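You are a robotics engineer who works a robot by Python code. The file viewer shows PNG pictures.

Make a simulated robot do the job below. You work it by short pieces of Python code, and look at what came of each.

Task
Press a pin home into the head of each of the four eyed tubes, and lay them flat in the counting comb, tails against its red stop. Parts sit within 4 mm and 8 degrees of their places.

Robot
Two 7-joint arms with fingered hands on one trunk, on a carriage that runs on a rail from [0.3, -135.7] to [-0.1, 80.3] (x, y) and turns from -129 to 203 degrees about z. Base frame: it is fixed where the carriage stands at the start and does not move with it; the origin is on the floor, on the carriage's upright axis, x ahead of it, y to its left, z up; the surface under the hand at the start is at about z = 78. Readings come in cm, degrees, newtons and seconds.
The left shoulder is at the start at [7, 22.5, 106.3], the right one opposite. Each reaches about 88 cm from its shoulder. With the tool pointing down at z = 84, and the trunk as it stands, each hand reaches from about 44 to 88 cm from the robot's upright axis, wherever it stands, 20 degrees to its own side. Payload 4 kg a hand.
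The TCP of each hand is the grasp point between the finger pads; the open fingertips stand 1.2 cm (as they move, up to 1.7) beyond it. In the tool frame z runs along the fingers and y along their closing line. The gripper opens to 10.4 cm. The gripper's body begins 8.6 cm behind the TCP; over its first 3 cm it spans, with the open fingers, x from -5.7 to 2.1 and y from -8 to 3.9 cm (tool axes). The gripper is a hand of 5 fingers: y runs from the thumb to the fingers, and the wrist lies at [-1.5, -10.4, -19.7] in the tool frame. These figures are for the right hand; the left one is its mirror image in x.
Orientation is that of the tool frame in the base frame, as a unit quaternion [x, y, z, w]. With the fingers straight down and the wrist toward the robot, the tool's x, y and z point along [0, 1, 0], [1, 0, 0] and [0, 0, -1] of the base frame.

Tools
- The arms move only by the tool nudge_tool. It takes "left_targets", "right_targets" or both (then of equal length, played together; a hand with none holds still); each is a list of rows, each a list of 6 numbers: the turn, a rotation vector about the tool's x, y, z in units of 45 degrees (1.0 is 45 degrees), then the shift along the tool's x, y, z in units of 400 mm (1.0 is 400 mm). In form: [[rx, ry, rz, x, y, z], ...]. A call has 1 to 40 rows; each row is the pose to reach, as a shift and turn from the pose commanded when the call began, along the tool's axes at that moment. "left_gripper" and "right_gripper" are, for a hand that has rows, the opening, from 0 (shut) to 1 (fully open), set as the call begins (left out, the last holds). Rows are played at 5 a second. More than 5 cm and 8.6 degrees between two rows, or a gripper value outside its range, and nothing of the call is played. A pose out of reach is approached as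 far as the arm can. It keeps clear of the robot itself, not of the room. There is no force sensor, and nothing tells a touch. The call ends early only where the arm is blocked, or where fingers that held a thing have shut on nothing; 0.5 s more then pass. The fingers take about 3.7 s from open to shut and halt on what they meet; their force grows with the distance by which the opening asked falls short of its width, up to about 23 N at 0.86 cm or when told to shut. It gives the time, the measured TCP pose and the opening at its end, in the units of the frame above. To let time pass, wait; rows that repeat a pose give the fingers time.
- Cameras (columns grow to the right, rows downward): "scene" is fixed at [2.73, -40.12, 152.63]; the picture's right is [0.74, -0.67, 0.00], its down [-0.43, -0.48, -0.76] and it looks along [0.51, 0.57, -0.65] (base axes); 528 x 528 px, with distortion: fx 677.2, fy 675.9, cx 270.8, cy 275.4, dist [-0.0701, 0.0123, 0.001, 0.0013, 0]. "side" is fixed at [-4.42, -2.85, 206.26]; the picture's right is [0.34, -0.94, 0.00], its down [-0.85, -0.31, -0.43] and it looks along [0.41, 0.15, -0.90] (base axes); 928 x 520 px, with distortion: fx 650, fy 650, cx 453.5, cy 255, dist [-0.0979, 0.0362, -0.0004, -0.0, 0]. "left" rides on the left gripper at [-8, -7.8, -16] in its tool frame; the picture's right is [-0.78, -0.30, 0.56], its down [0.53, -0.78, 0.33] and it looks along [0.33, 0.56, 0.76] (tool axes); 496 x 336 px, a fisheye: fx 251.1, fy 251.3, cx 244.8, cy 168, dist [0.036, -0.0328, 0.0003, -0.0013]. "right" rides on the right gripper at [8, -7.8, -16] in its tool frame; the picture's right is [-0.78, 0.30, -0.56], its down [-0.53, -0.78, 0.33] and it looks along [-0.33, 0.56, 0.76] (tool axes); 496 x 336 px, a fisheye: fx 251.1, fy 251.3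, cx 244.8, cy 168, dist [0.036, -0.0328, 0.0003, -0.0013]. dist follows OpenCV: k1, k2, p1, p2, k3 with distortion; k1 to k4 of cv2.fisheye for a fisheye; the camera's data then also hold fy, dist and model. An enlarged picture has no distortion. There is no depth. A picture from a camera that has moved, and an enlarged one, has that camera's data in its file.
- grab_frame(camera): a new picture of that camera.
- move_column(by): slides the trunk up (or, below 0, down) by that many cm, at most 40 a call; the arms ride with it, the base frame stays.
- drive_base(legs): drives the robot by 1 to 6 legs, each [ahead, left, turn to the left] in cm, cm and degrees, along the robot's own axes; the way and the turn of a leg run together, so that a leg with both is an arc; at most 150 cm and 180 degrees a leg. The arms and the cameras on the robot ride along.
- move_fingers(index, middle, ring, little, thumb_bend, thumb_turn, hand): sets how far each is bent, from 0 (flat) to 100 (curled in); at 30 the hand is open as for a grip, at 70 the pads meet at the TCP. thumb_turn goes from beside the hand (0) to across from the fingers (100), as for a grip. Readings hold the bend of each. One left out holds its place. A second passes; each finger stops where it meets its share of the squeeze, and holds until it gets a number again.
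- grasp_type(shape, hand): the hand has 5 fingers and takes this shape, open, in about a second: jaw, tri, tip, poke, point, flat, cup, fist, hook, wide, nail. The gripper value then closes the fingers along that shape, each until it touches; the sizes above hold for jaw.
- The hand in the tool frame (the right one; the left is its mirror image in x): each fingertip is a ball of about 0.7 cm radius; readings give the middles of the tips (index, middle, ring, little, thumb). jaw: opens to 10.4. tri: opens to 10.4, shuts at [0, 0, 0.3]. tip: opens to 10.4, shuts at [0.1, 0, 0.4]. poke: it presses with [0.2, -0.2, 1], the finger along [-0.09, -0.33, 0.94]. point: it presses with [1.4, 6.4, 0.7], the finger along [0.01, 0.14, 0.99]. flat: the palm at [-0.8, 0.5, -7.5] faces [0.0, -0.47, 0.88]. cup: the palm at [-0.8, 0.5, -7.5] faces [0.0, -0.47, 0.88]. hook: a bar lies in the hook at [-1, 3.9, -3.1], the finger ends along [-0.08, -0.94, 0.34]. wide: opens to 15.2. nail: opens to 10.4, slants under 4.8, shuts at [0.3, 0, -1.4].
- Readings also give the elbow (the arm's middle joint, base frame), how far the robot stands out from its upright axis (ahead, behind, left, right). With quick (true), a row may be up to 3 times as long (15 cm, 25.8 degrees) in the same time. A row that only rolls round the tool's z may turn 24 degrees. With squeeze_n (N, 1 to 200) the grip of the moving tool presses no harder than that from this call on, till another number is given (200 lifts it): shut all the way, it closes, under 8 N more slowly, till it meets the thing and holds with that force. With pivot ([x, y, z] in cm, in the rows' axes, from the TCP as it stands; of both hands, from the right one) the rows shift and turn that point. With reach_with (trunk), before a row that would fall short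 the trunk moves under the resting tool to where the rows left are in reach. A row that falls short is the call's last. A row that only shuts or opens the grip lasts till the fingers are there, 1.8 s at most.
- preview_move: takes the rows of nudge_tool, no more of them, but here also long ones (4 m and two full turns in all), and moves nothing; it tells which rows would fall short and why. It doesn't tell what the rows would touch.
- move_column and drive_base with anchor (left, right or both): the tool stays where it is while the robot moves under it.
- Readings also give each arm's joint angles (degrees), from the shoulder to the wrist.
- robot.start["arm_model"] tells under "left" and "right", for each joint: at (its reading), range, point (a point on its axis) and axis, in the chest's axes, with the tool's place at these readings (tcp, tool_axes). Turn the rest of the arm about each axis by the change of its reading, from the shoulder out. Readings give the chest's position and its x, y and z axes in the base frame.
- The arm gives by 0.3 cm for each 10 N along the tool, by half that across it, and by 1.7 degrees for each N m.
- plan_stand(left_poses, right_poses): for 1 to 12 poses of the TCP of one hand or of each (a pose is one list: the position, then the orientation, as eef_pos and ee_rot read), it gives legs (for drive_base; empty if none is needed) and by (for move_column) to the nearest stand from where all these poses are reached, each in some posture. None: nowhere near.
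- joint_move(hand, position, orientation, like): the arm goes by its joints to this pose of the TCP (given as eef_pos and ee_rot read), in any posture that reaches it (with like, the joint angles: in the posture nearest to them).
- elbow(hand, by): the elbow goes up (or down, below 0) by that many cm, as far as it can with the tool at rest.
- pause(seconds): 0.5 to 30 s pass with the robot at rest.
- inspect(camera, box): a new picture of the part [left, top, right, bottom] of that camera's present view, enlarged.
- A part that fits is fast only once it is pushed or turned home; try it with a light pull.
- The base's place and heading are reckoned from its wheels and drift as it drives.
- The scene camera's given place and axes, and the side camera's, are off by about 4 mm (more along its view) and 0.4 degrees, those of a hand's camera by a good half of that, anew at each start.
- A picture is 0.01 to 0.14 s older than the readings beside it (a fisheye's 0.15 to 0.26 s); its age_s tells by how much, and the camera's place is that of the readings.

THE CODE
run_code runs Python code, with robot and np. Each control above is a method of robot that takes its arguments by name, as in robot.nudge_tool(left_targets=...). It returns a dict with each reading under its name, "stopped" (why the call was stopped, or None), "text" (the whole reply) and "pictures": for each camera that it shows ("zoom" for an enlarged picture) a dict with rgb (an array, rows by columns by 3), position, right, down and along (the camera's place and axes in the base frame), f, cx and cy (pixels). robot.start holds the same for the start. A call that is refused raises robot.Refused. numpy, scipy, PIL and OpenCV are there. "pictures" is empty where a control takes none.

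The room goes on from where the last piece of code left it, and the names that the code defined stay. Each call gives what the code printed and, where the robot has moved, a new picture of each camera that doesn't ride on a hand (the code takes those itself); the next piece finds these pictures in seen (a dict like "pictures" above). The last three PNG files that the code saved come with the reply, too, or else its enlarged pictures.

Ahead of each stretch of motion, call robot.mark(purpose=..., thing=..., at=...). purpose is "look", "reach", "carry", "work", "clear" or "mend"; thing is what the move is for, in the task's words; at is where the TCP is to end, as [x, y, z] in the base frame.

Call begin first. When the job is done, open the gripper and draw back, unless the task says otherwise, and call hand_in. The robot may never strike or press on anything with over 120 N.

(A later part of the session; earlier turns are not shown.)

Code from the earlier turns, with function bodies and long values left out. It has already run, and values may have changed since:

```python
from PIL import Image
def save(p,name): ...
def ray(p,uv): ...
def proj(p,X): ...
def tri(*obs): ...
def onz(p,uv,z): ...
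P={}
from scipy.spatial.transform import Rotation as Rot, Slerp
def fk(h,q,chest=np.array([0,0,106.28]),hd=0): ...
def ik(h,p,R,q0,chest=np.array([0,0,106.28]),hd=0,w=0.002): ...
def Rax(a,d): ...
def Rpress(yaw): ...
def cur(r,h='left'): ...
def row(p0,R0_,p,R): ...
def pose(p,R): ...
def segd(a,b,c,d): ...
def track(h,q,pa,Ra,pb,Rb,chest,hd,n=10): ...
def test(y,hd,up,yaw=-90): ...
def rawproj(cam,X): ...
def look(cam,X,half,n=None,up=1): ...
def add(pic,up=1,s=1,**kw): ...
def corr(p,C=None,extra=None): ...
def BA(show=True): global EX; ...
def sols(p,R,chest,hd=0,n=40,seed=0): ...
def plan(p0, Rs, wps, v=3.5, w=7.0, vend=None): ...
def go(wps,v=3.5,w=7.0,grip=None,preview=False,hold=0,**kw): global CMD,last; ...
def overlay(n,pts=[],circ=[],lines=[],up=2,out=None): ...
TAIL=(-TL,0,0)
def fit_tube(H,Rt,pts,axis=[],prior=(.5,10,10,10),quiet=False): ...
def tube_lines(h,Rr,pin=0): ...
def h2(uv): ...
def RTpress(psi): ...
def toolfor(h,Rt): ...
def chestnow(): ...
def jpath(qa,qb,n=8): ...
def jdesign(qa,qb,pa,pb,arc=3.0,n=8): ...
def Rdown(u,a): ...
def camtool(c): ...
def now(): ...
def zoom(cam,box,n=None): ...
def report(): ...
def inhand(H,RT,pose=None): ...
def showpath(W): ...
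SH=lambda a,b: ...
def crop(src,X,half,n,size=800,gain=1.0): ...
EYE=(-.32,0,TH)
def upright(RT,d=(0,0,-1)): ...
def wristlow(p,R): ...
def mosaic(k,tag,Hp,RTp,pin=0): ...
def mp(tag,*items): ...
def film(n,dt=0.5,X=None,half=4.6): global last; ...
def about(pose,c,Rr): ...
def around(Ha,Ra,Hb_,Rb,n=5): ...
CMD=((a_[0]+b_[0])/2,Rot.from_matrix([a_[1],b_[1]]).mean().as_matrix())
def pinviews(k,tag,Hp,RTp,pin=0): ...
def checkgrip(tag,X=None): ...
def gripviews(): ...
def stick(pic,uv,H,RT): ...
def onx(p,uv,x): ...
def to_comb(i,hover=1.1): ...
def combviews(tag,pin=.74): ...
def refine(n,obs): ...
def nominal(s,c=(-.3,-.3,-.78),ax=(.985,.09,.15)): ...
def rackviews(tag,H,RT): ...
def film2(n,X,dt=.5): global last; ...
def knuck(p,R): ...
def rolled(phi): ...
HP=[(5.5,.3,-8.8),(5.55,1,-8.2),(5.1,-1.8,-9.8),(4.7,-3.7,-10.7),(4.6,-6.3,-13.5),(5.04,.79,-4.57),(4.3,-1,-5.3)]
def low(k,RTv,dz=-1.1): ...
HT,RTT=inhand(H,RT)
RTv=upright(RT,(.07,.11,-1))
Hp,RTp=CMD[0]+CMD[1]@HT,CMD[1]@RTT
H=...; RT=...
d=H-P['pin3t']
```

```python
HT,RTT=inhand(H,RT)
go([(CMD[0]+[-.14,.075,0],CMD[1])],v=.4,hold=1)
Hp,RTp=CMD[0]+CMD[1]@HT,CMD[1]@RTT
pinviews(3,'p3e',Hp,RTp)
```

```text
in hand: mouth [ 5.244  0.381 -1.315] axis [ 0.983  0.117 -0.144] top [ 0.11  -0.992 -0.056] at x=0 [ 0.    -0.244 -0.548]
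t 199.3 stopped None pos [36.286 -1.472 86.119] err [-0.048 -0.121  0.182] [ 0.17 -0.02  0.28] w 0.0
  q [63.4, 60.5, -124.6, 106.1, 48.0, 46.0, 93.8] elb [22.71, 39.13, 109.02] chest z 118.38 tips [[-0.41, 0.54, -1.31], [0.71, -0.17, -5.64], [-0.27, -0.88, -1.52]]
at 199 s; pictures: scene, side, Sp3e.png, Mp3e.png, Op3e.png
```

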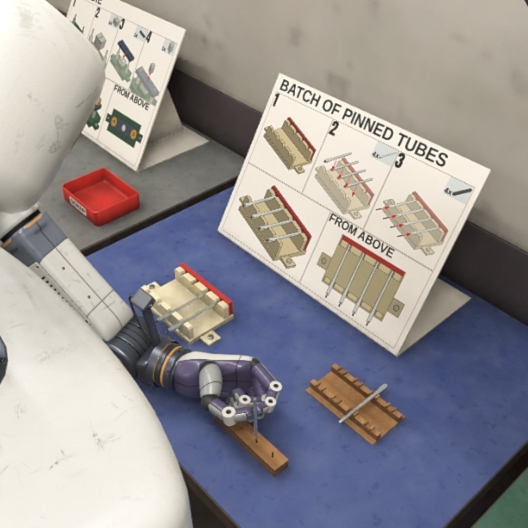

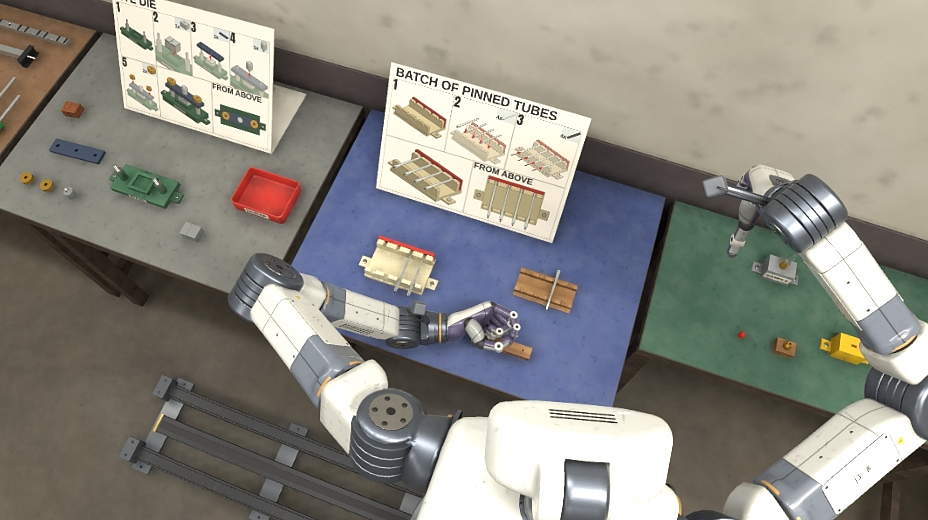

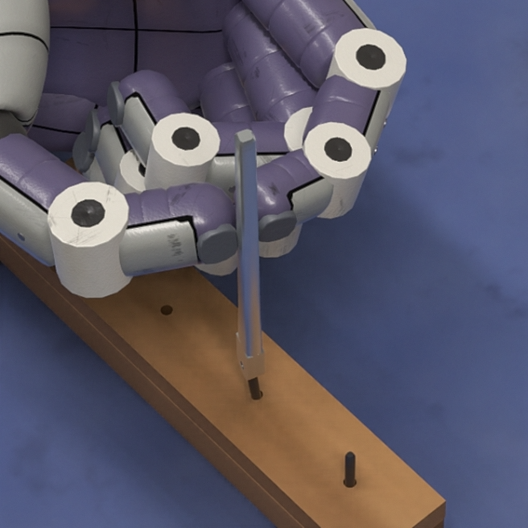

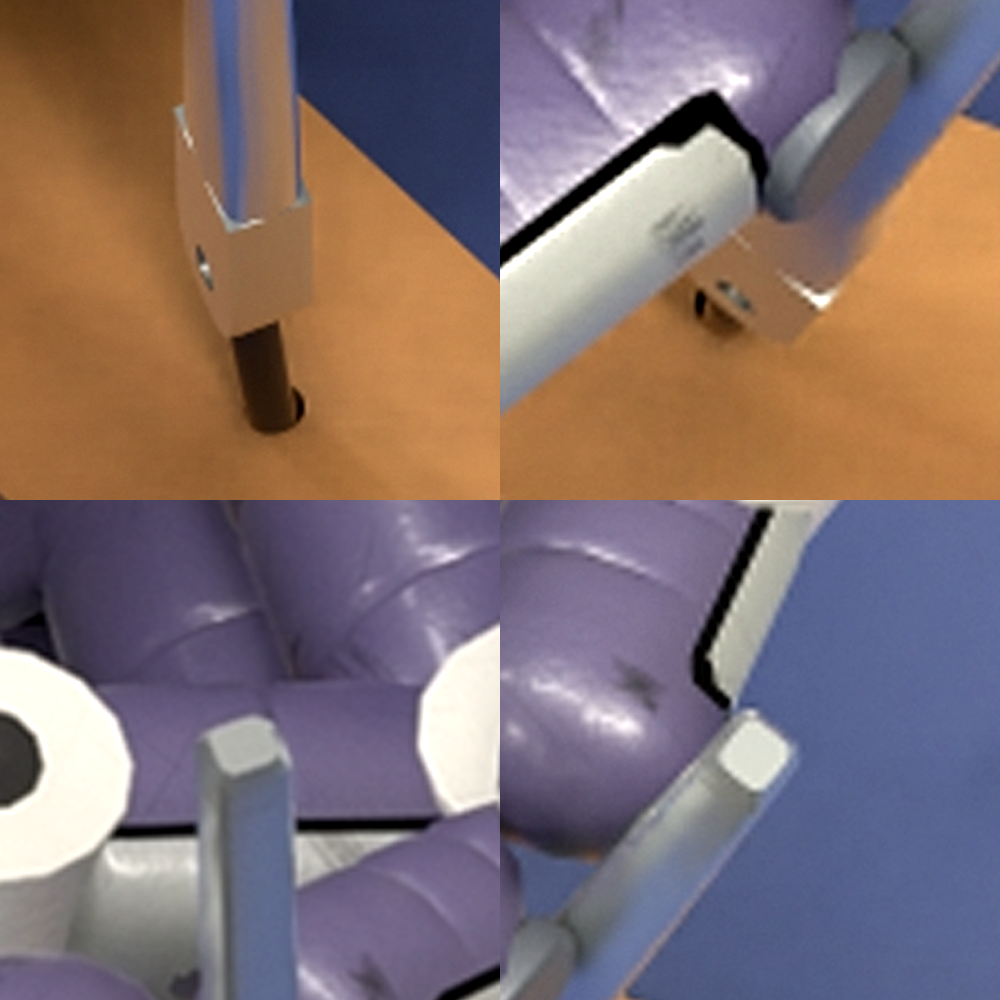

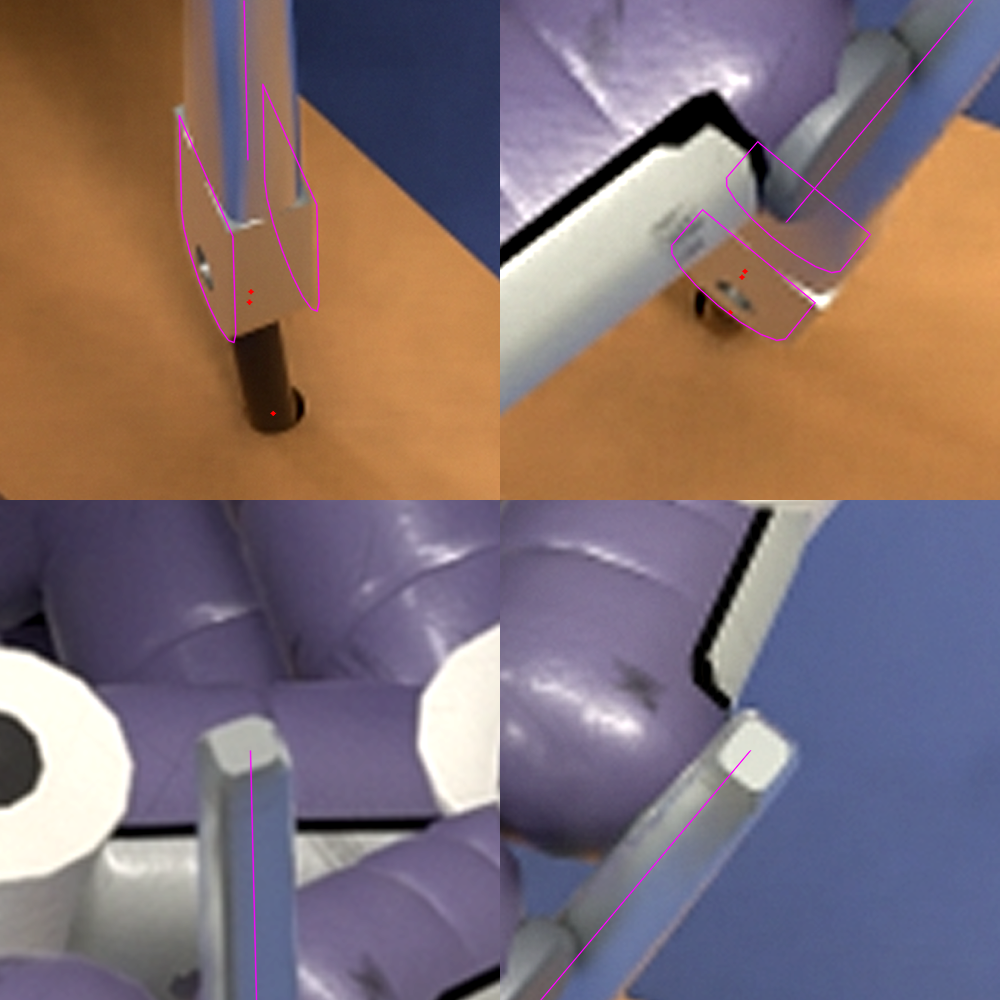

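```python
go([(CMD[0]+[0.015,.01,-.2],CMD[1]),(CMD[0]+[.085,.04,-.66],CMD[1])],v=.17)
Hp,RTp=CMD[0]+CMD[1]@HT,CMD[1]@RTT
pinviews(3,'p3f',Hp,RTp)
```

```text
t 200.7 stopped None pos [36.197 -1.42  85.33 ] err [-0.221 -0.109  0.053] [0.1  0.01 0.1 ] w 0.0
  q [62.6, 59.8, -124.5, 104.9, 48.0, 46.7, 93.8] elb [23.0, 38.91, 109.07] chest z 118.38 tips [[-0.41, 0.54, -1.31], [0.71, -0.17, -5.64], [-0.27, -0.88, -1.52]]
at 201 s; pictures: scene, side, Sp3f.png, Mp3f.png, Op3f.png
```

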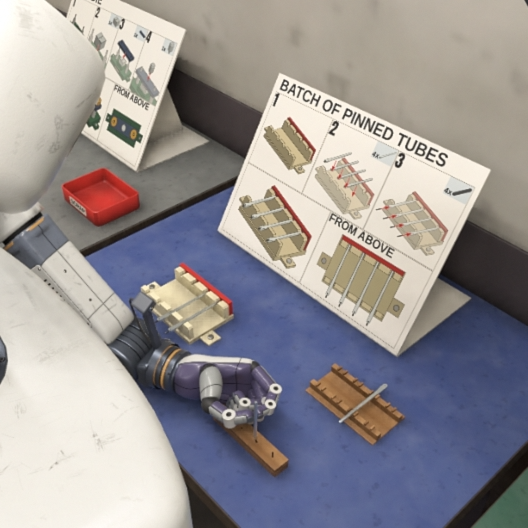

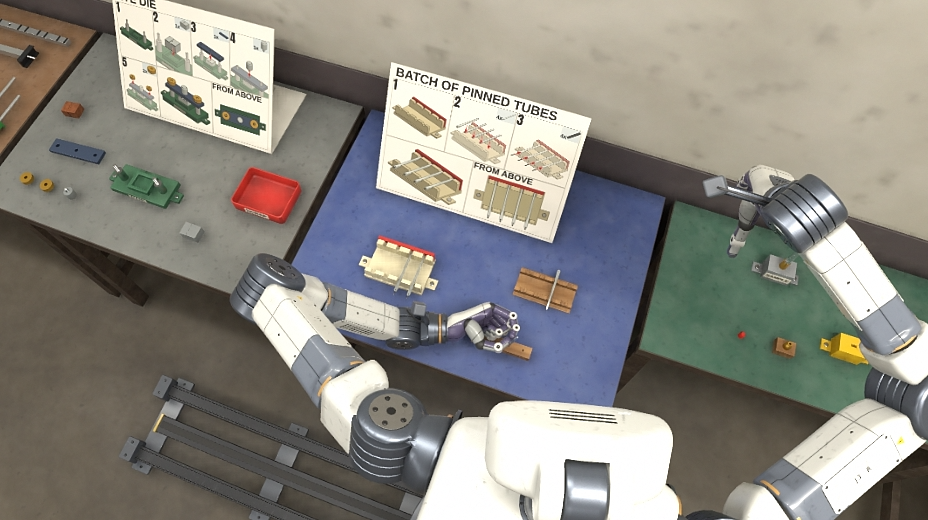

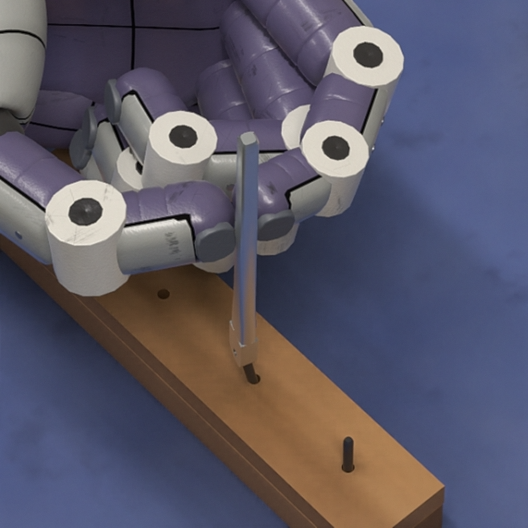

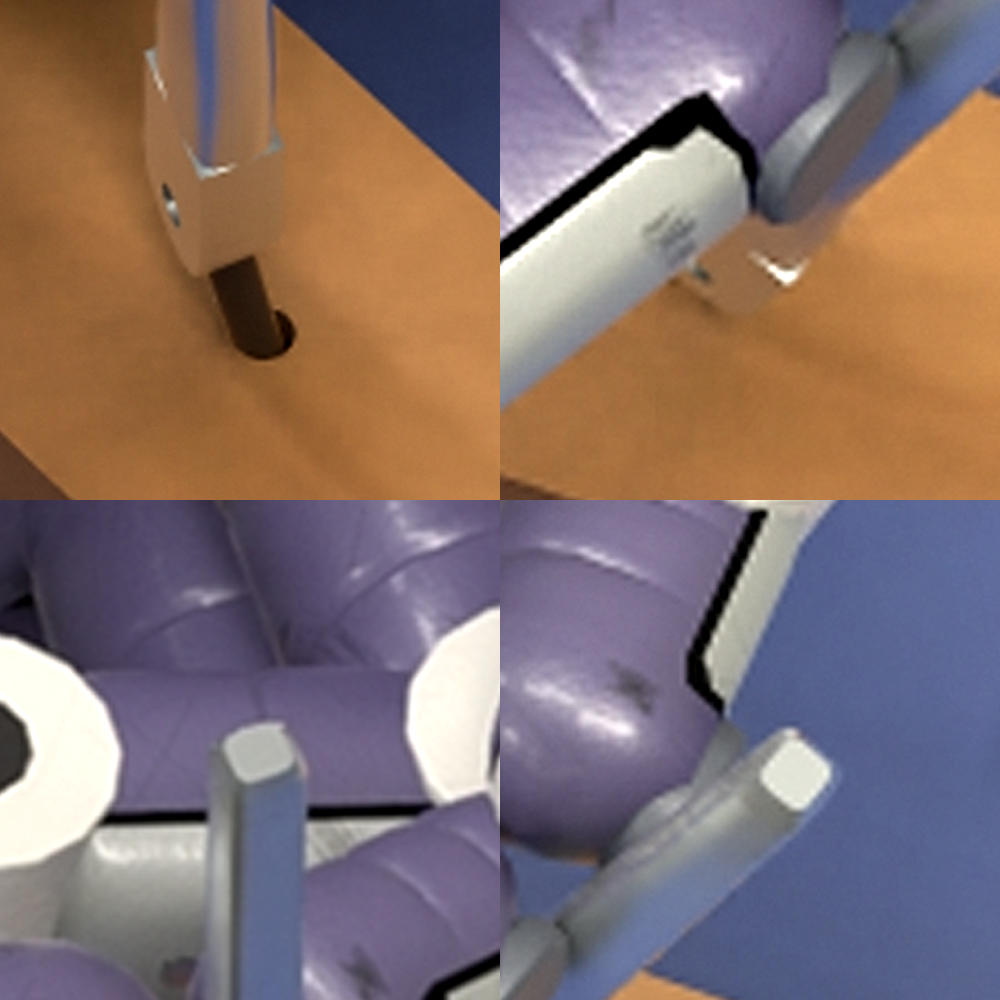

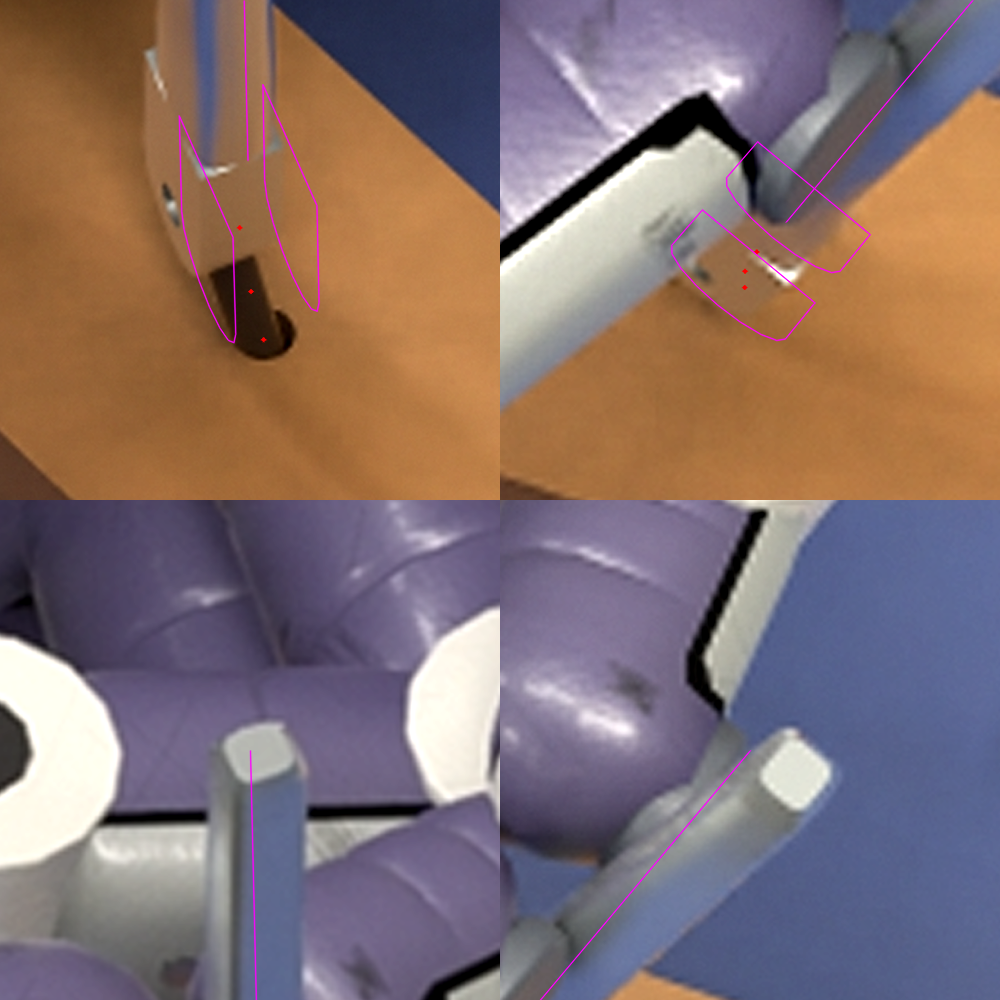

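```python
H,RT=fit_tube(Hp,RTp,mp('p3f',(SH(1,1),(200,179)),(SH(1,-1),(283,148)),(SH(-1,1),(145,53)),(EYE,(171,204)),(SH(1,1),(790,285)),(EYE,(697,269)),(TAIL,(260,753)),(TAIL,(796,775))),prior=(2,10,20,20))
d=H-P['pin3t'];print(d,H-P['pin3b']);_=inhand(H,RT)
G=CMD[0]+CMD[1]@[-.3,-.27,-.6];print('grip',G,H-5.35*RT[:,0])
p,R=CMD
for h in HP: print((p+R@h).round(2),end=' ')
look('scene',P['pin3b']+[0,0,.6],1.1,'kS',2);look('left',P['pin3b']+[0,0,.6],2.5,'kL',2)
```

```text
res [-0.2 -0.2  0.1 -0.2  0.3  0.2  0.   0.5 -0.2 -0.1 -0.2 -0.1 -0.4 -0.3  0.4  0. ] sd [0.01 0.01 0.02 1.53 0.1  0.1 ]
mouth [36.788  0.017 80.394] axis [ 0.106  0.148 -0.983] top [-0.939  0.34  -0.05 ] tail [35.771 -1.407 89.853]
[ 0.017  0.202 -0.191] [-0.131  0.181  0.786]
in hand: mouth [ 4.857  0.242 -1.449] axis [ 0.976  0.113 -0.186] top [ 0.103 -0.993 -0.059] at x=0 [ 0.    -0.319 -0.522]
grip [36.348 -0.659 85.583] [36.222 -0.775 85.654]
[38.9   7.05 79.64] [39.4   6.27 79.56] [37.2   8.6  80.14] [35.66 10.01 80.63] [33.98 13.43 80.83] [38.19  2.85 80.13] [36.73  4.06 80.96]
at 201 s; pictures: kS.png, kL.png
```

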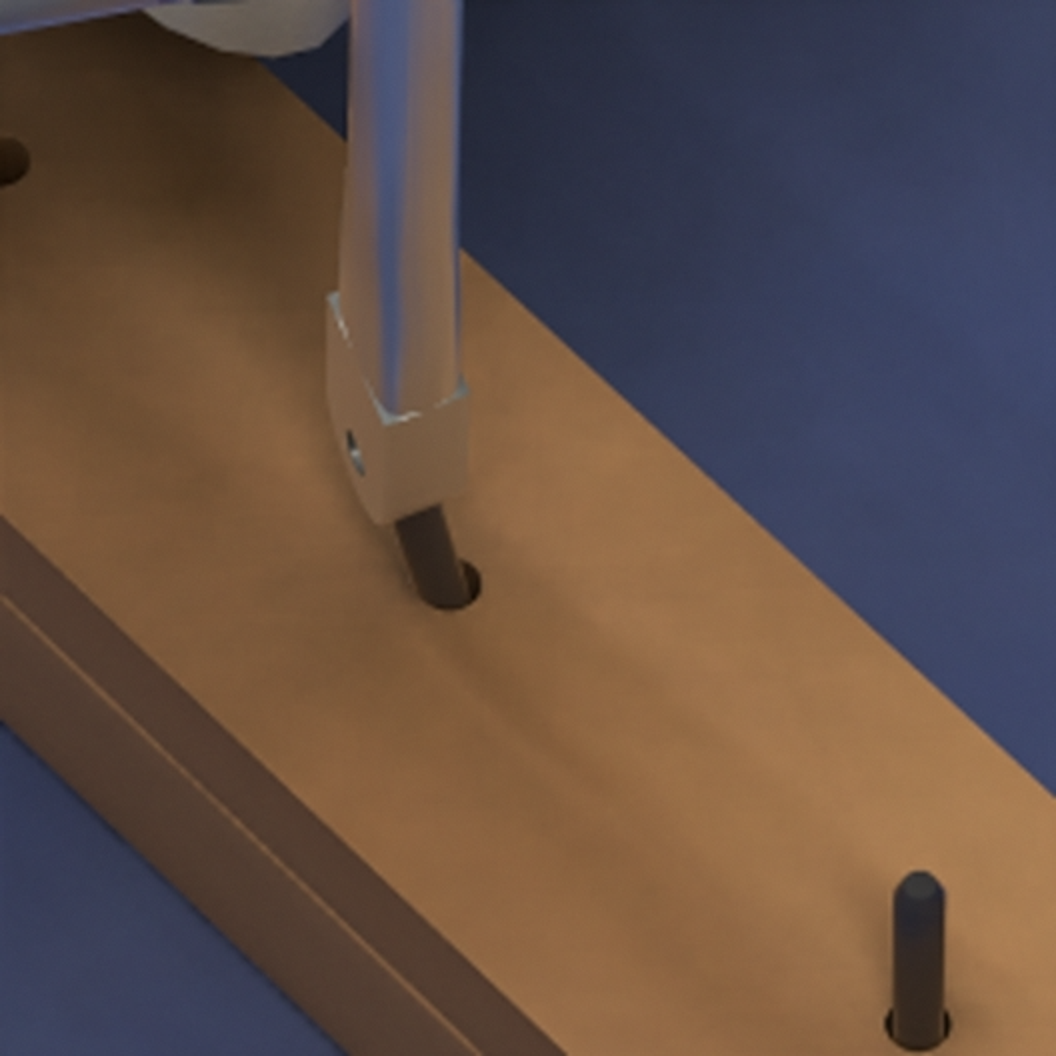

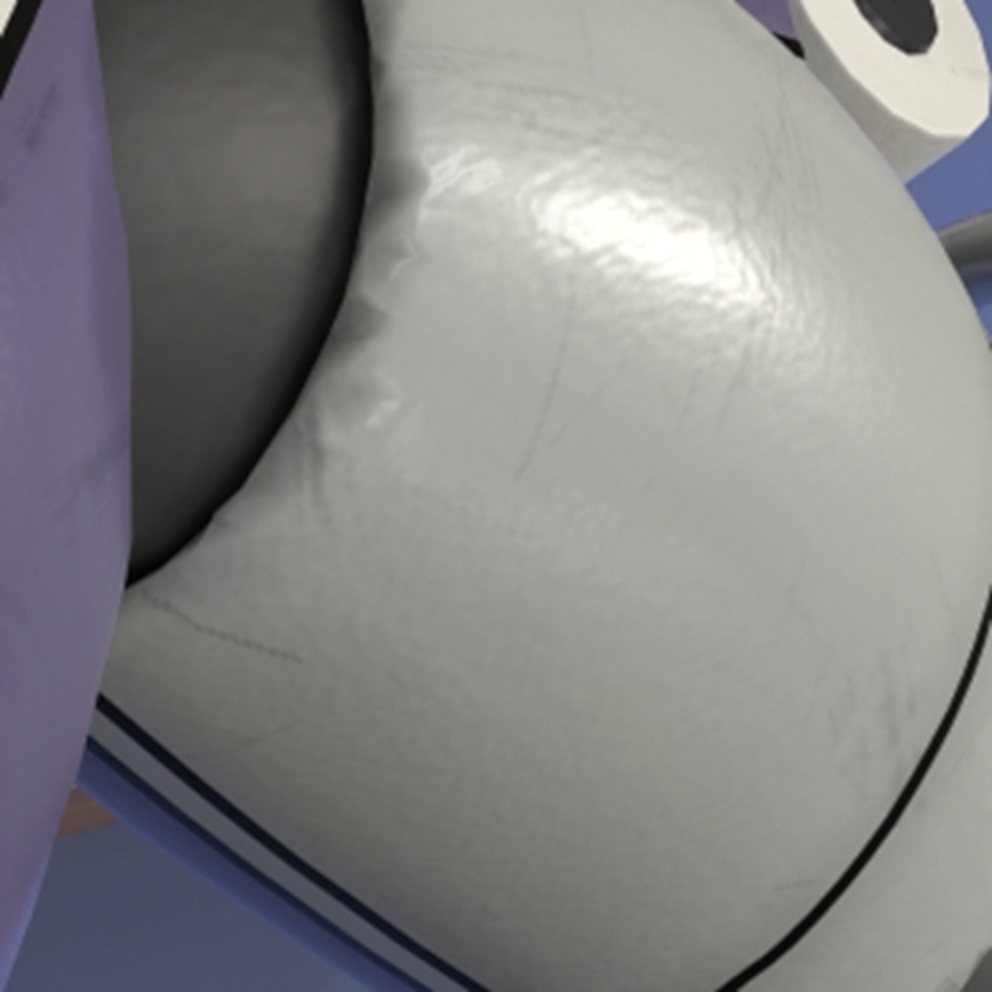

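```python
go([(CMD[0]+[0.12,1.05,.03],CMD[1])],v=.27)
Hp,RTp=H,upright(RT,(.085,-.05,-1))
pinviews(3,'p3g',Hp,RTp)
```

```text
t 202.3 stopped None pos [36.647 -0.303 85.279] err [ 0.109 -0.043 -0.028] [ 0.18 -0.12  0.2 ] w 0.0
  q [63.2, 60.7, -125.1, 103.9, 46.5, 48.0, 95.6] elb [22.35, 39.34, 109.15] chest z 118.38 tips [[-0.41, 0.54, -1.31], [0.71, -0.17, -5.64], [-0.27, -0.88, -1.52]]
at 202 s; pictures: scene, side, Sp3g.png, Mp3g.png, Op3g.png
```

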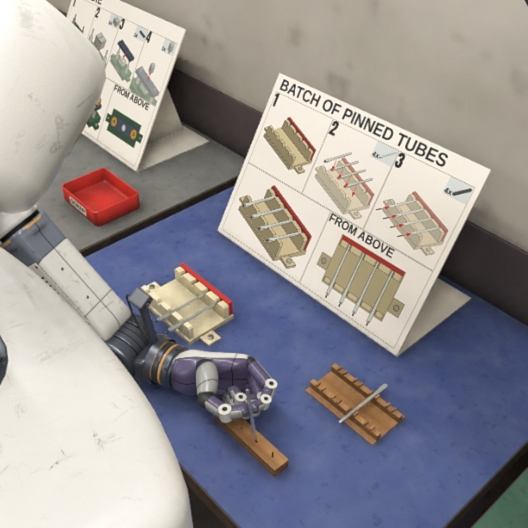

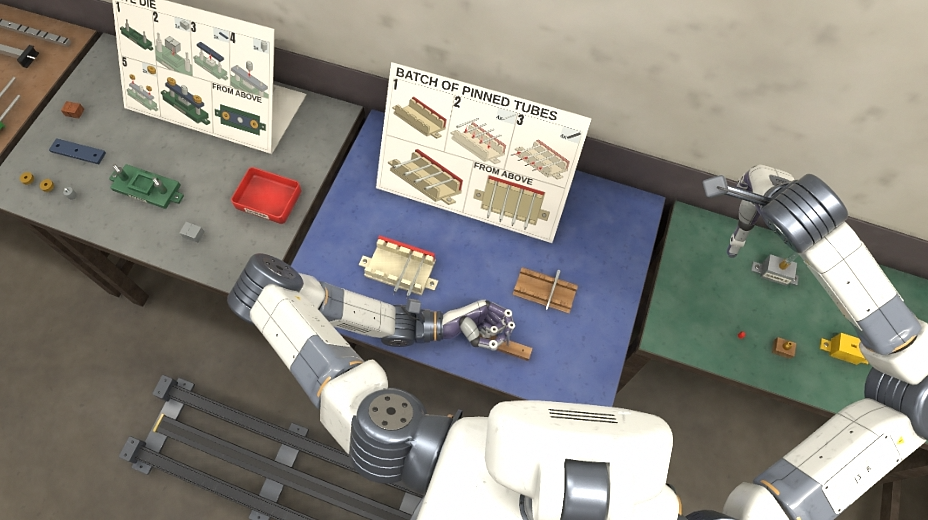

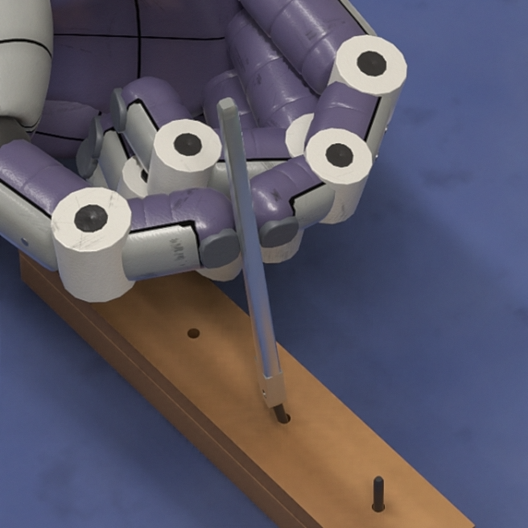

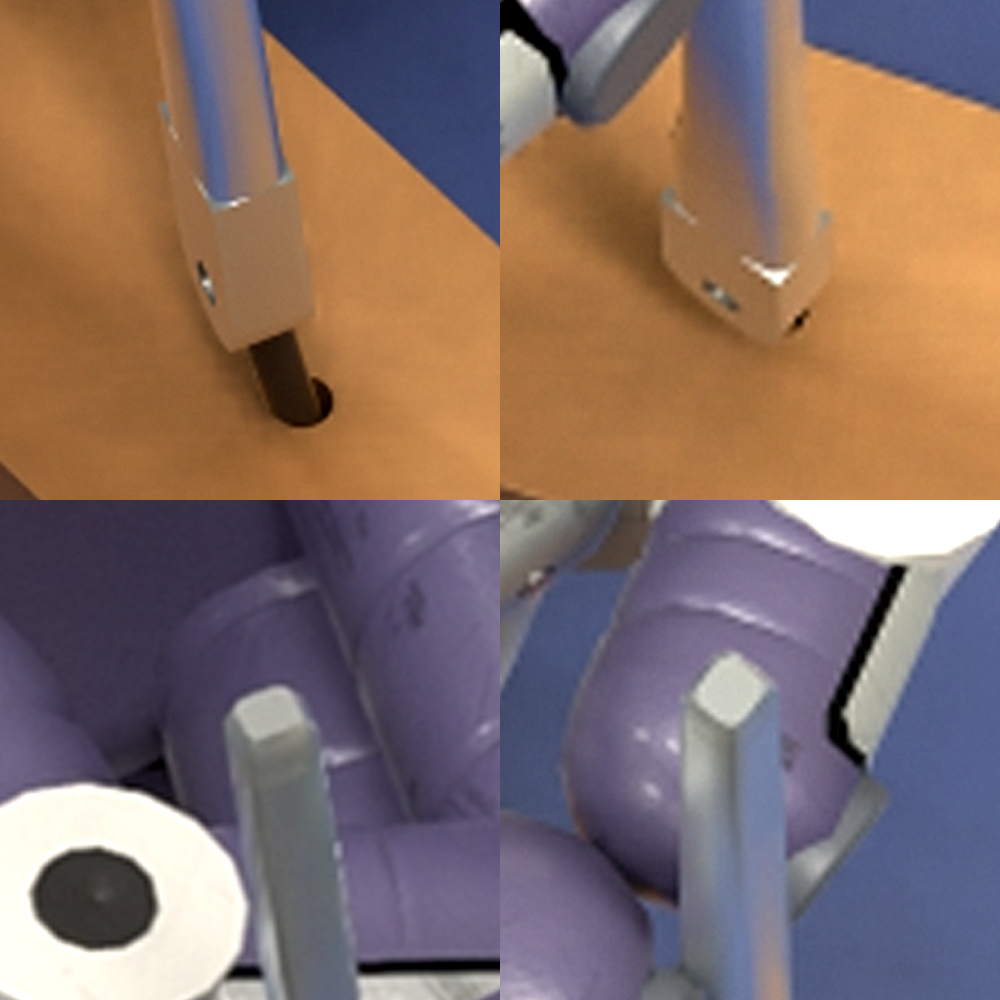

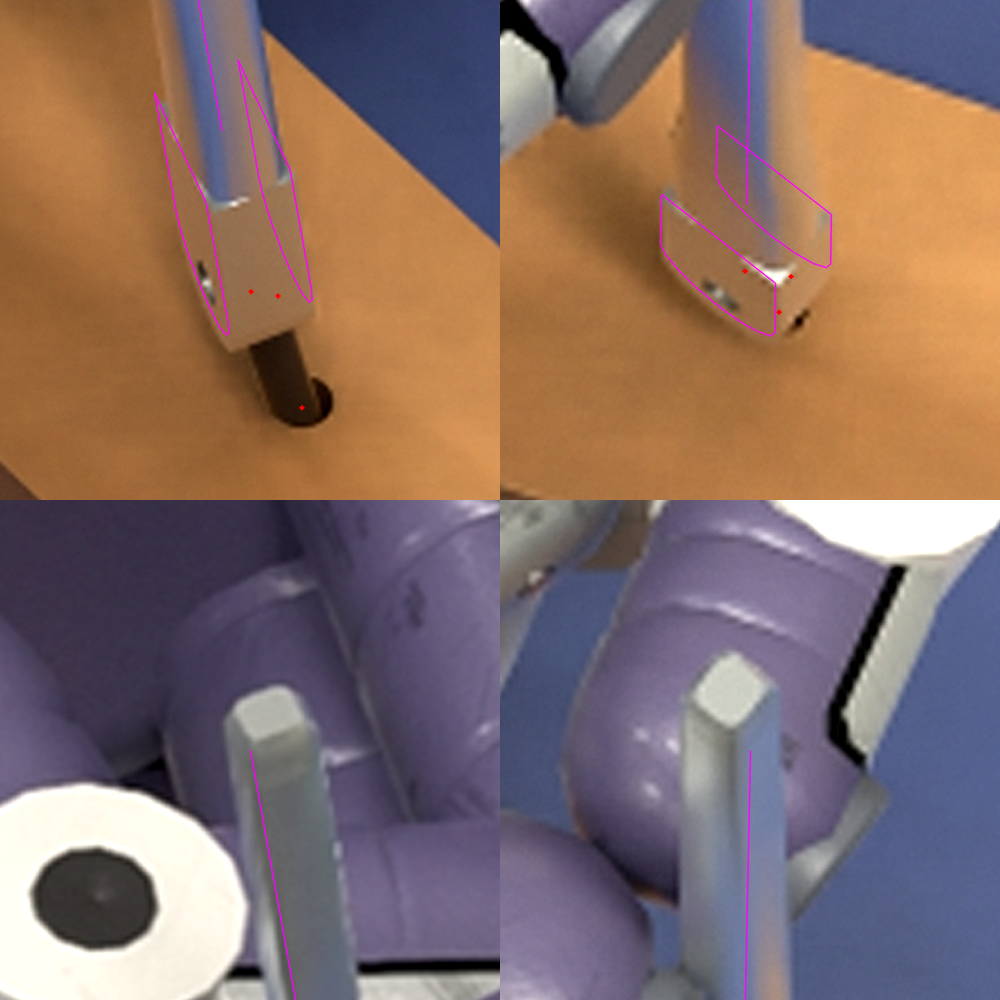

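```python
H,RT=fit_tube(Hp,RTp,mp('p3g',(SH(1,1),(214,211)),(SH(1,-1),(293,181)),(SH(-1,1),(158,105)),(EYE,(206,283)),(SH(1,1),(778,288)),(SH(-1,1),(662,199)),(SH(1,-1),(833,220)),(EYE,(720,295)),(TAIL,(268,712)),(TAIL,(730,690))),prior=(2,10,20,20))
d=H-P['pin3t'];print(d,H-P['pin3b']);_=inhand(H,RT)
```

```text
res [-1.   0.4  0.3 -0.1  0.3  0.3 -0.3 -0.  -0.3 -0.6  0.3 -0.2 -0.1 -0.6  0.4  0.6  0.3 -0.3 -0.1  0.5] sd [0.01 0.01 0.02 1.19 0.1  0.11]
mouth [36.772 -0.02  80.297] axis [ 0.056 -0.071 -0.996] top [-0.936  0.344 -0.077] tail [36.23   0.666 89.877]
[ 0.001  0.165 -0.288] [-0.147  0.144  0.689]
in hand: mouth [ 4.99   0.429 -0.371] axis [0.991 0.129 0.038] top [ 0.131 -0.989 -0.064] at x=0 [ 0.    -0.219 -0.56 ]
at 202 s; pictures: none, as the robot has not moved
```

```python
G=CMD[0]+CMD[1]@[-.3,-.25,-.6]
Rr=Rot.from_rotvec(CMD[1][:,1]*np.radians(6)).as_matrix()
p1=G+Rr@(CMD[0]-G);R1=Rr@CMD[1]
W=[(p1+[.1,-.05,-.33],R1),(p1+[.2,-.12,-.8],R1)]
for h in HP: print((W[1][0]+R1@h).round(2),end=' ')
assert (R1@[0,0,-1])[2]>(CMD[1]@[0,0,-1])[2]
go(W,v=.17,w=2.1)
Hp,RTp=np.array([36.92,-.11,79.82]),RT
pinviews(3,'p3h',Hp,RTp)
```

```text
[39.43  8.51 79.75] [39.93  7.75 79.61] [37.72 10.02 80.35] [36.18 11.38 80.93] [34.5  14.78 81.43] [38.69  4.3  79.8 ] [37.21  5.43 80.7 ] t 204.1 stopped None pos [36.782 -0.509 84.576] err [ 0.037 -0.162  0.131] [0.14 0.05 0.15] w 0.0
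  q [65.0, 61.8, -125.1, 105.7, 45.5, 41.8, 93.7] elb [22.25, 39.56, 109.87] chest z 118.38 tips [[-0.37, 0.4, -1.52], [0.71, -0.17, -5.64], [-0.42, -0.97, -1.48]]
at 204 s; pictures: scene, side, Sp3h.png, Mp3h.png, Op3h.png
```

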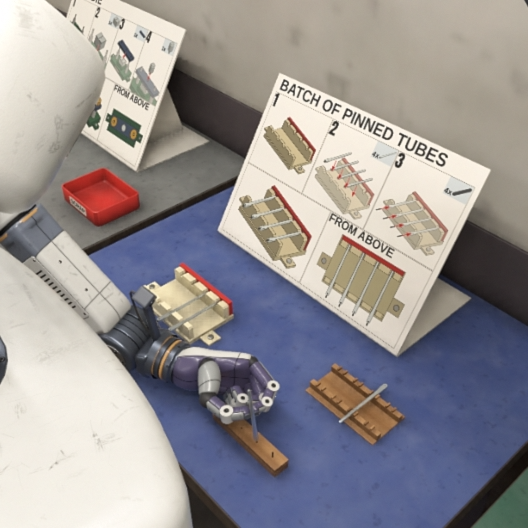

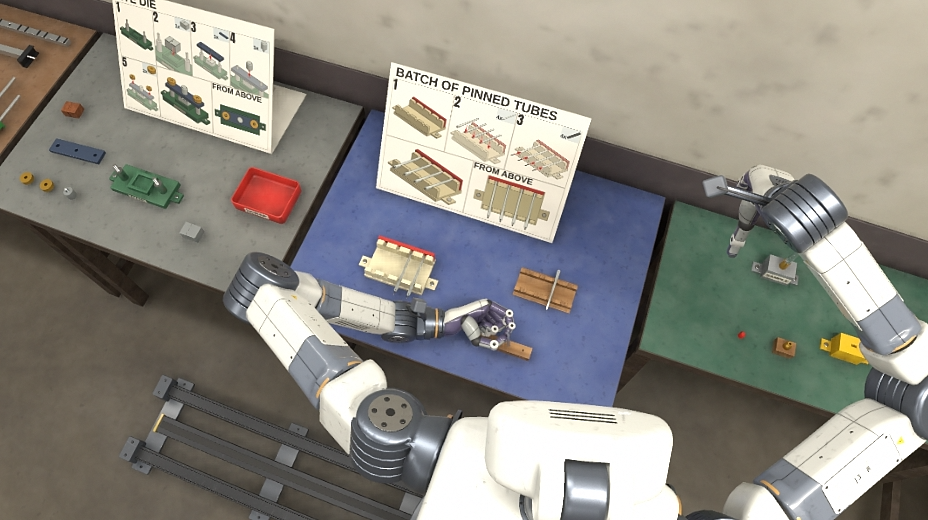

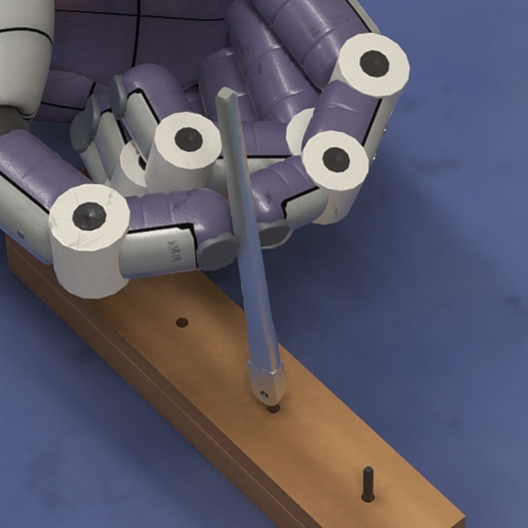

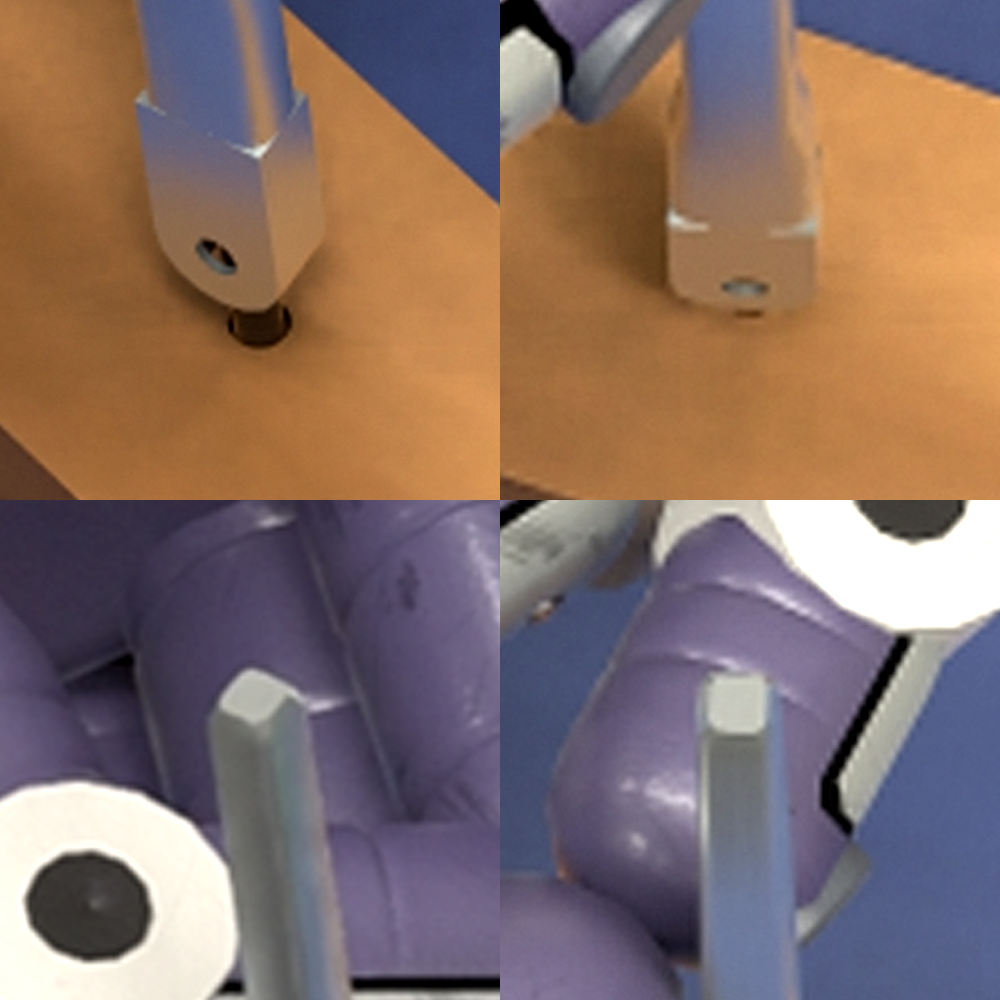

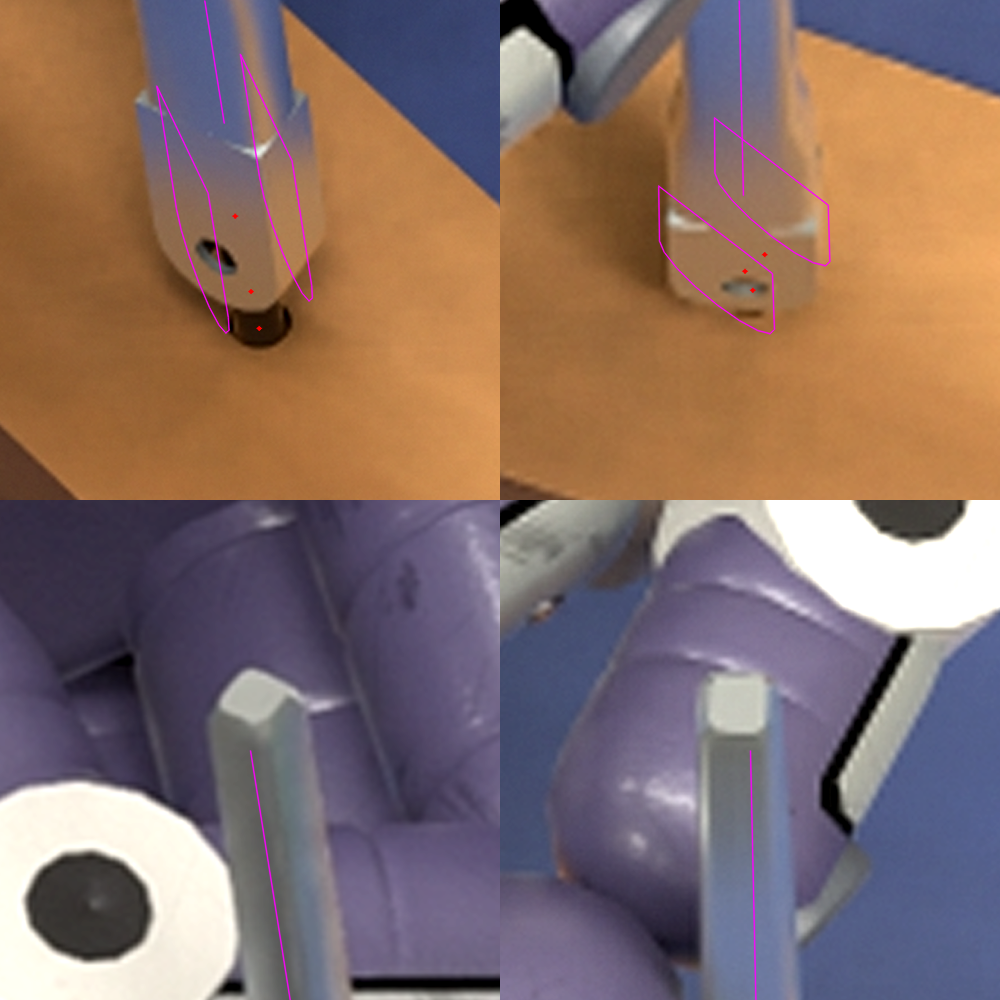

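```python
H,RT=fit_tube(Hp,RTp@Rax('x',-35),mp('p3h',(SH(1,1),(259,159)),(SH(1,-1),(310,93)),(SH(-1,1),(135,101)),(EYE,(216,256)),(SH(1,1),(818,234)),(SH(-1,1),(667,227)),(SH(1,-1),(821,148)),(EYE,(745,288)),(TAIL,(253,696)),(TAIL,(736,703))),prior=(2,30,20,20))
d=H-P['pin3t'];print(d,H-P['pin3b']);_=inhand(H,RT)
Image.fromarray(gripviews()).save('grip.png')
```

```text
res [-0.7  0.  -1.   0.6  0.4  0.3 -0.1  0.5 -0.5 -0.4  1.1 -0.6 -0.2 -0.7  0.3 -0.1 -0.1 -0.5  0.3  0.3] sd [0.01 0.01 0.02 1.24 0.1  0.1 ]
mouth [36.888 -0.128 80.008] axis [ 0.041 -0.085 -0.996] top [-0.966 -0.26  -0.017] tail [36.495  0.687 89.586]
[ 0.117  0.057 -0.577] [-0.031  0.036  0.401]
in hand: mouth [4.431 0.317 0.148] axis [0.98  0.118 0.158] top [ 0.017 -0.849  0.529] at x=0 [ 0.    -0.215 -0.568]
at 204 s; pictures: grip.png
```

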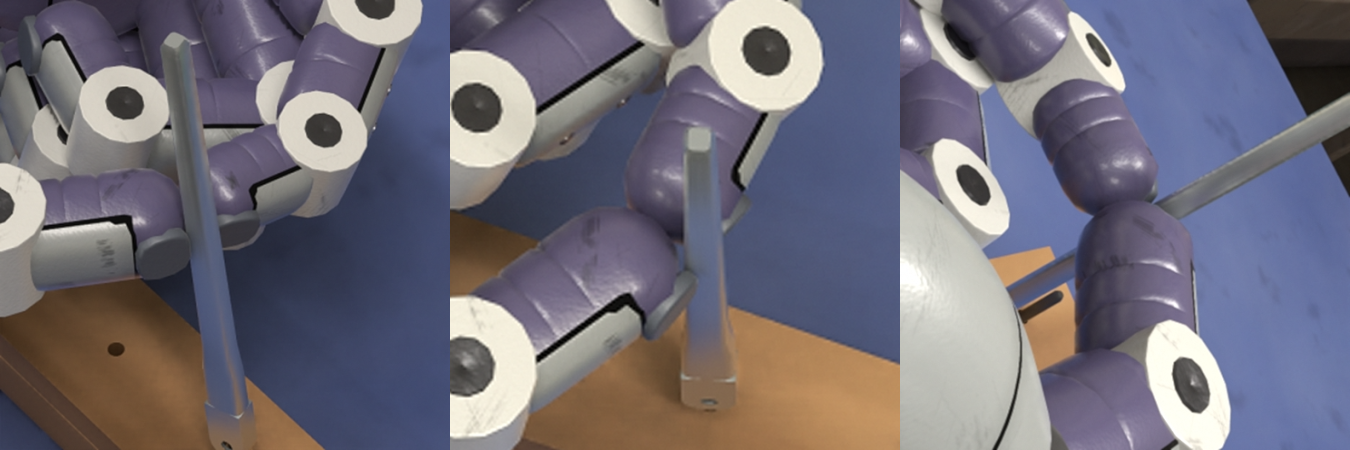

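```python
robot.mark(purpose='mend',thing='third eyed tube, fresh grip',at=[float(x) for x in CMD[0]+[0,.3,.8]])
go([(CMD[0]+[0,0,.1],CMD[1]),(CMD[0]+[0,0,.2],CMD[1]),(CMD[0]+[-.12,0.1,.45],CMD[1]),(CMD[0]+[-.15,.25,.8],CMD[1])],v=.45,grip=0.135,hold=1)
pinviews(3,'p3i',H,RT)
```

```text
t 205.2 stopped None pos [36.552 -0.132 85.276] err [-0.043 -0.034  0.03 ] [0.14 0.11 0.11] w 1.38
  q [66.1, 63.2, -125.4, 107.2, 44.8, 41.2, 94.5] elb [22.09, 40.02, 110.48] chest z 118.38 tips [[-0.24, 1.33, -1.36], [0.81, -0.34, -4.85], [-0.33, -1.53, -1.53]]
at 205 s; pictures: scene, side, Sp3i.png, Mp3i.png, Op3i.png
```

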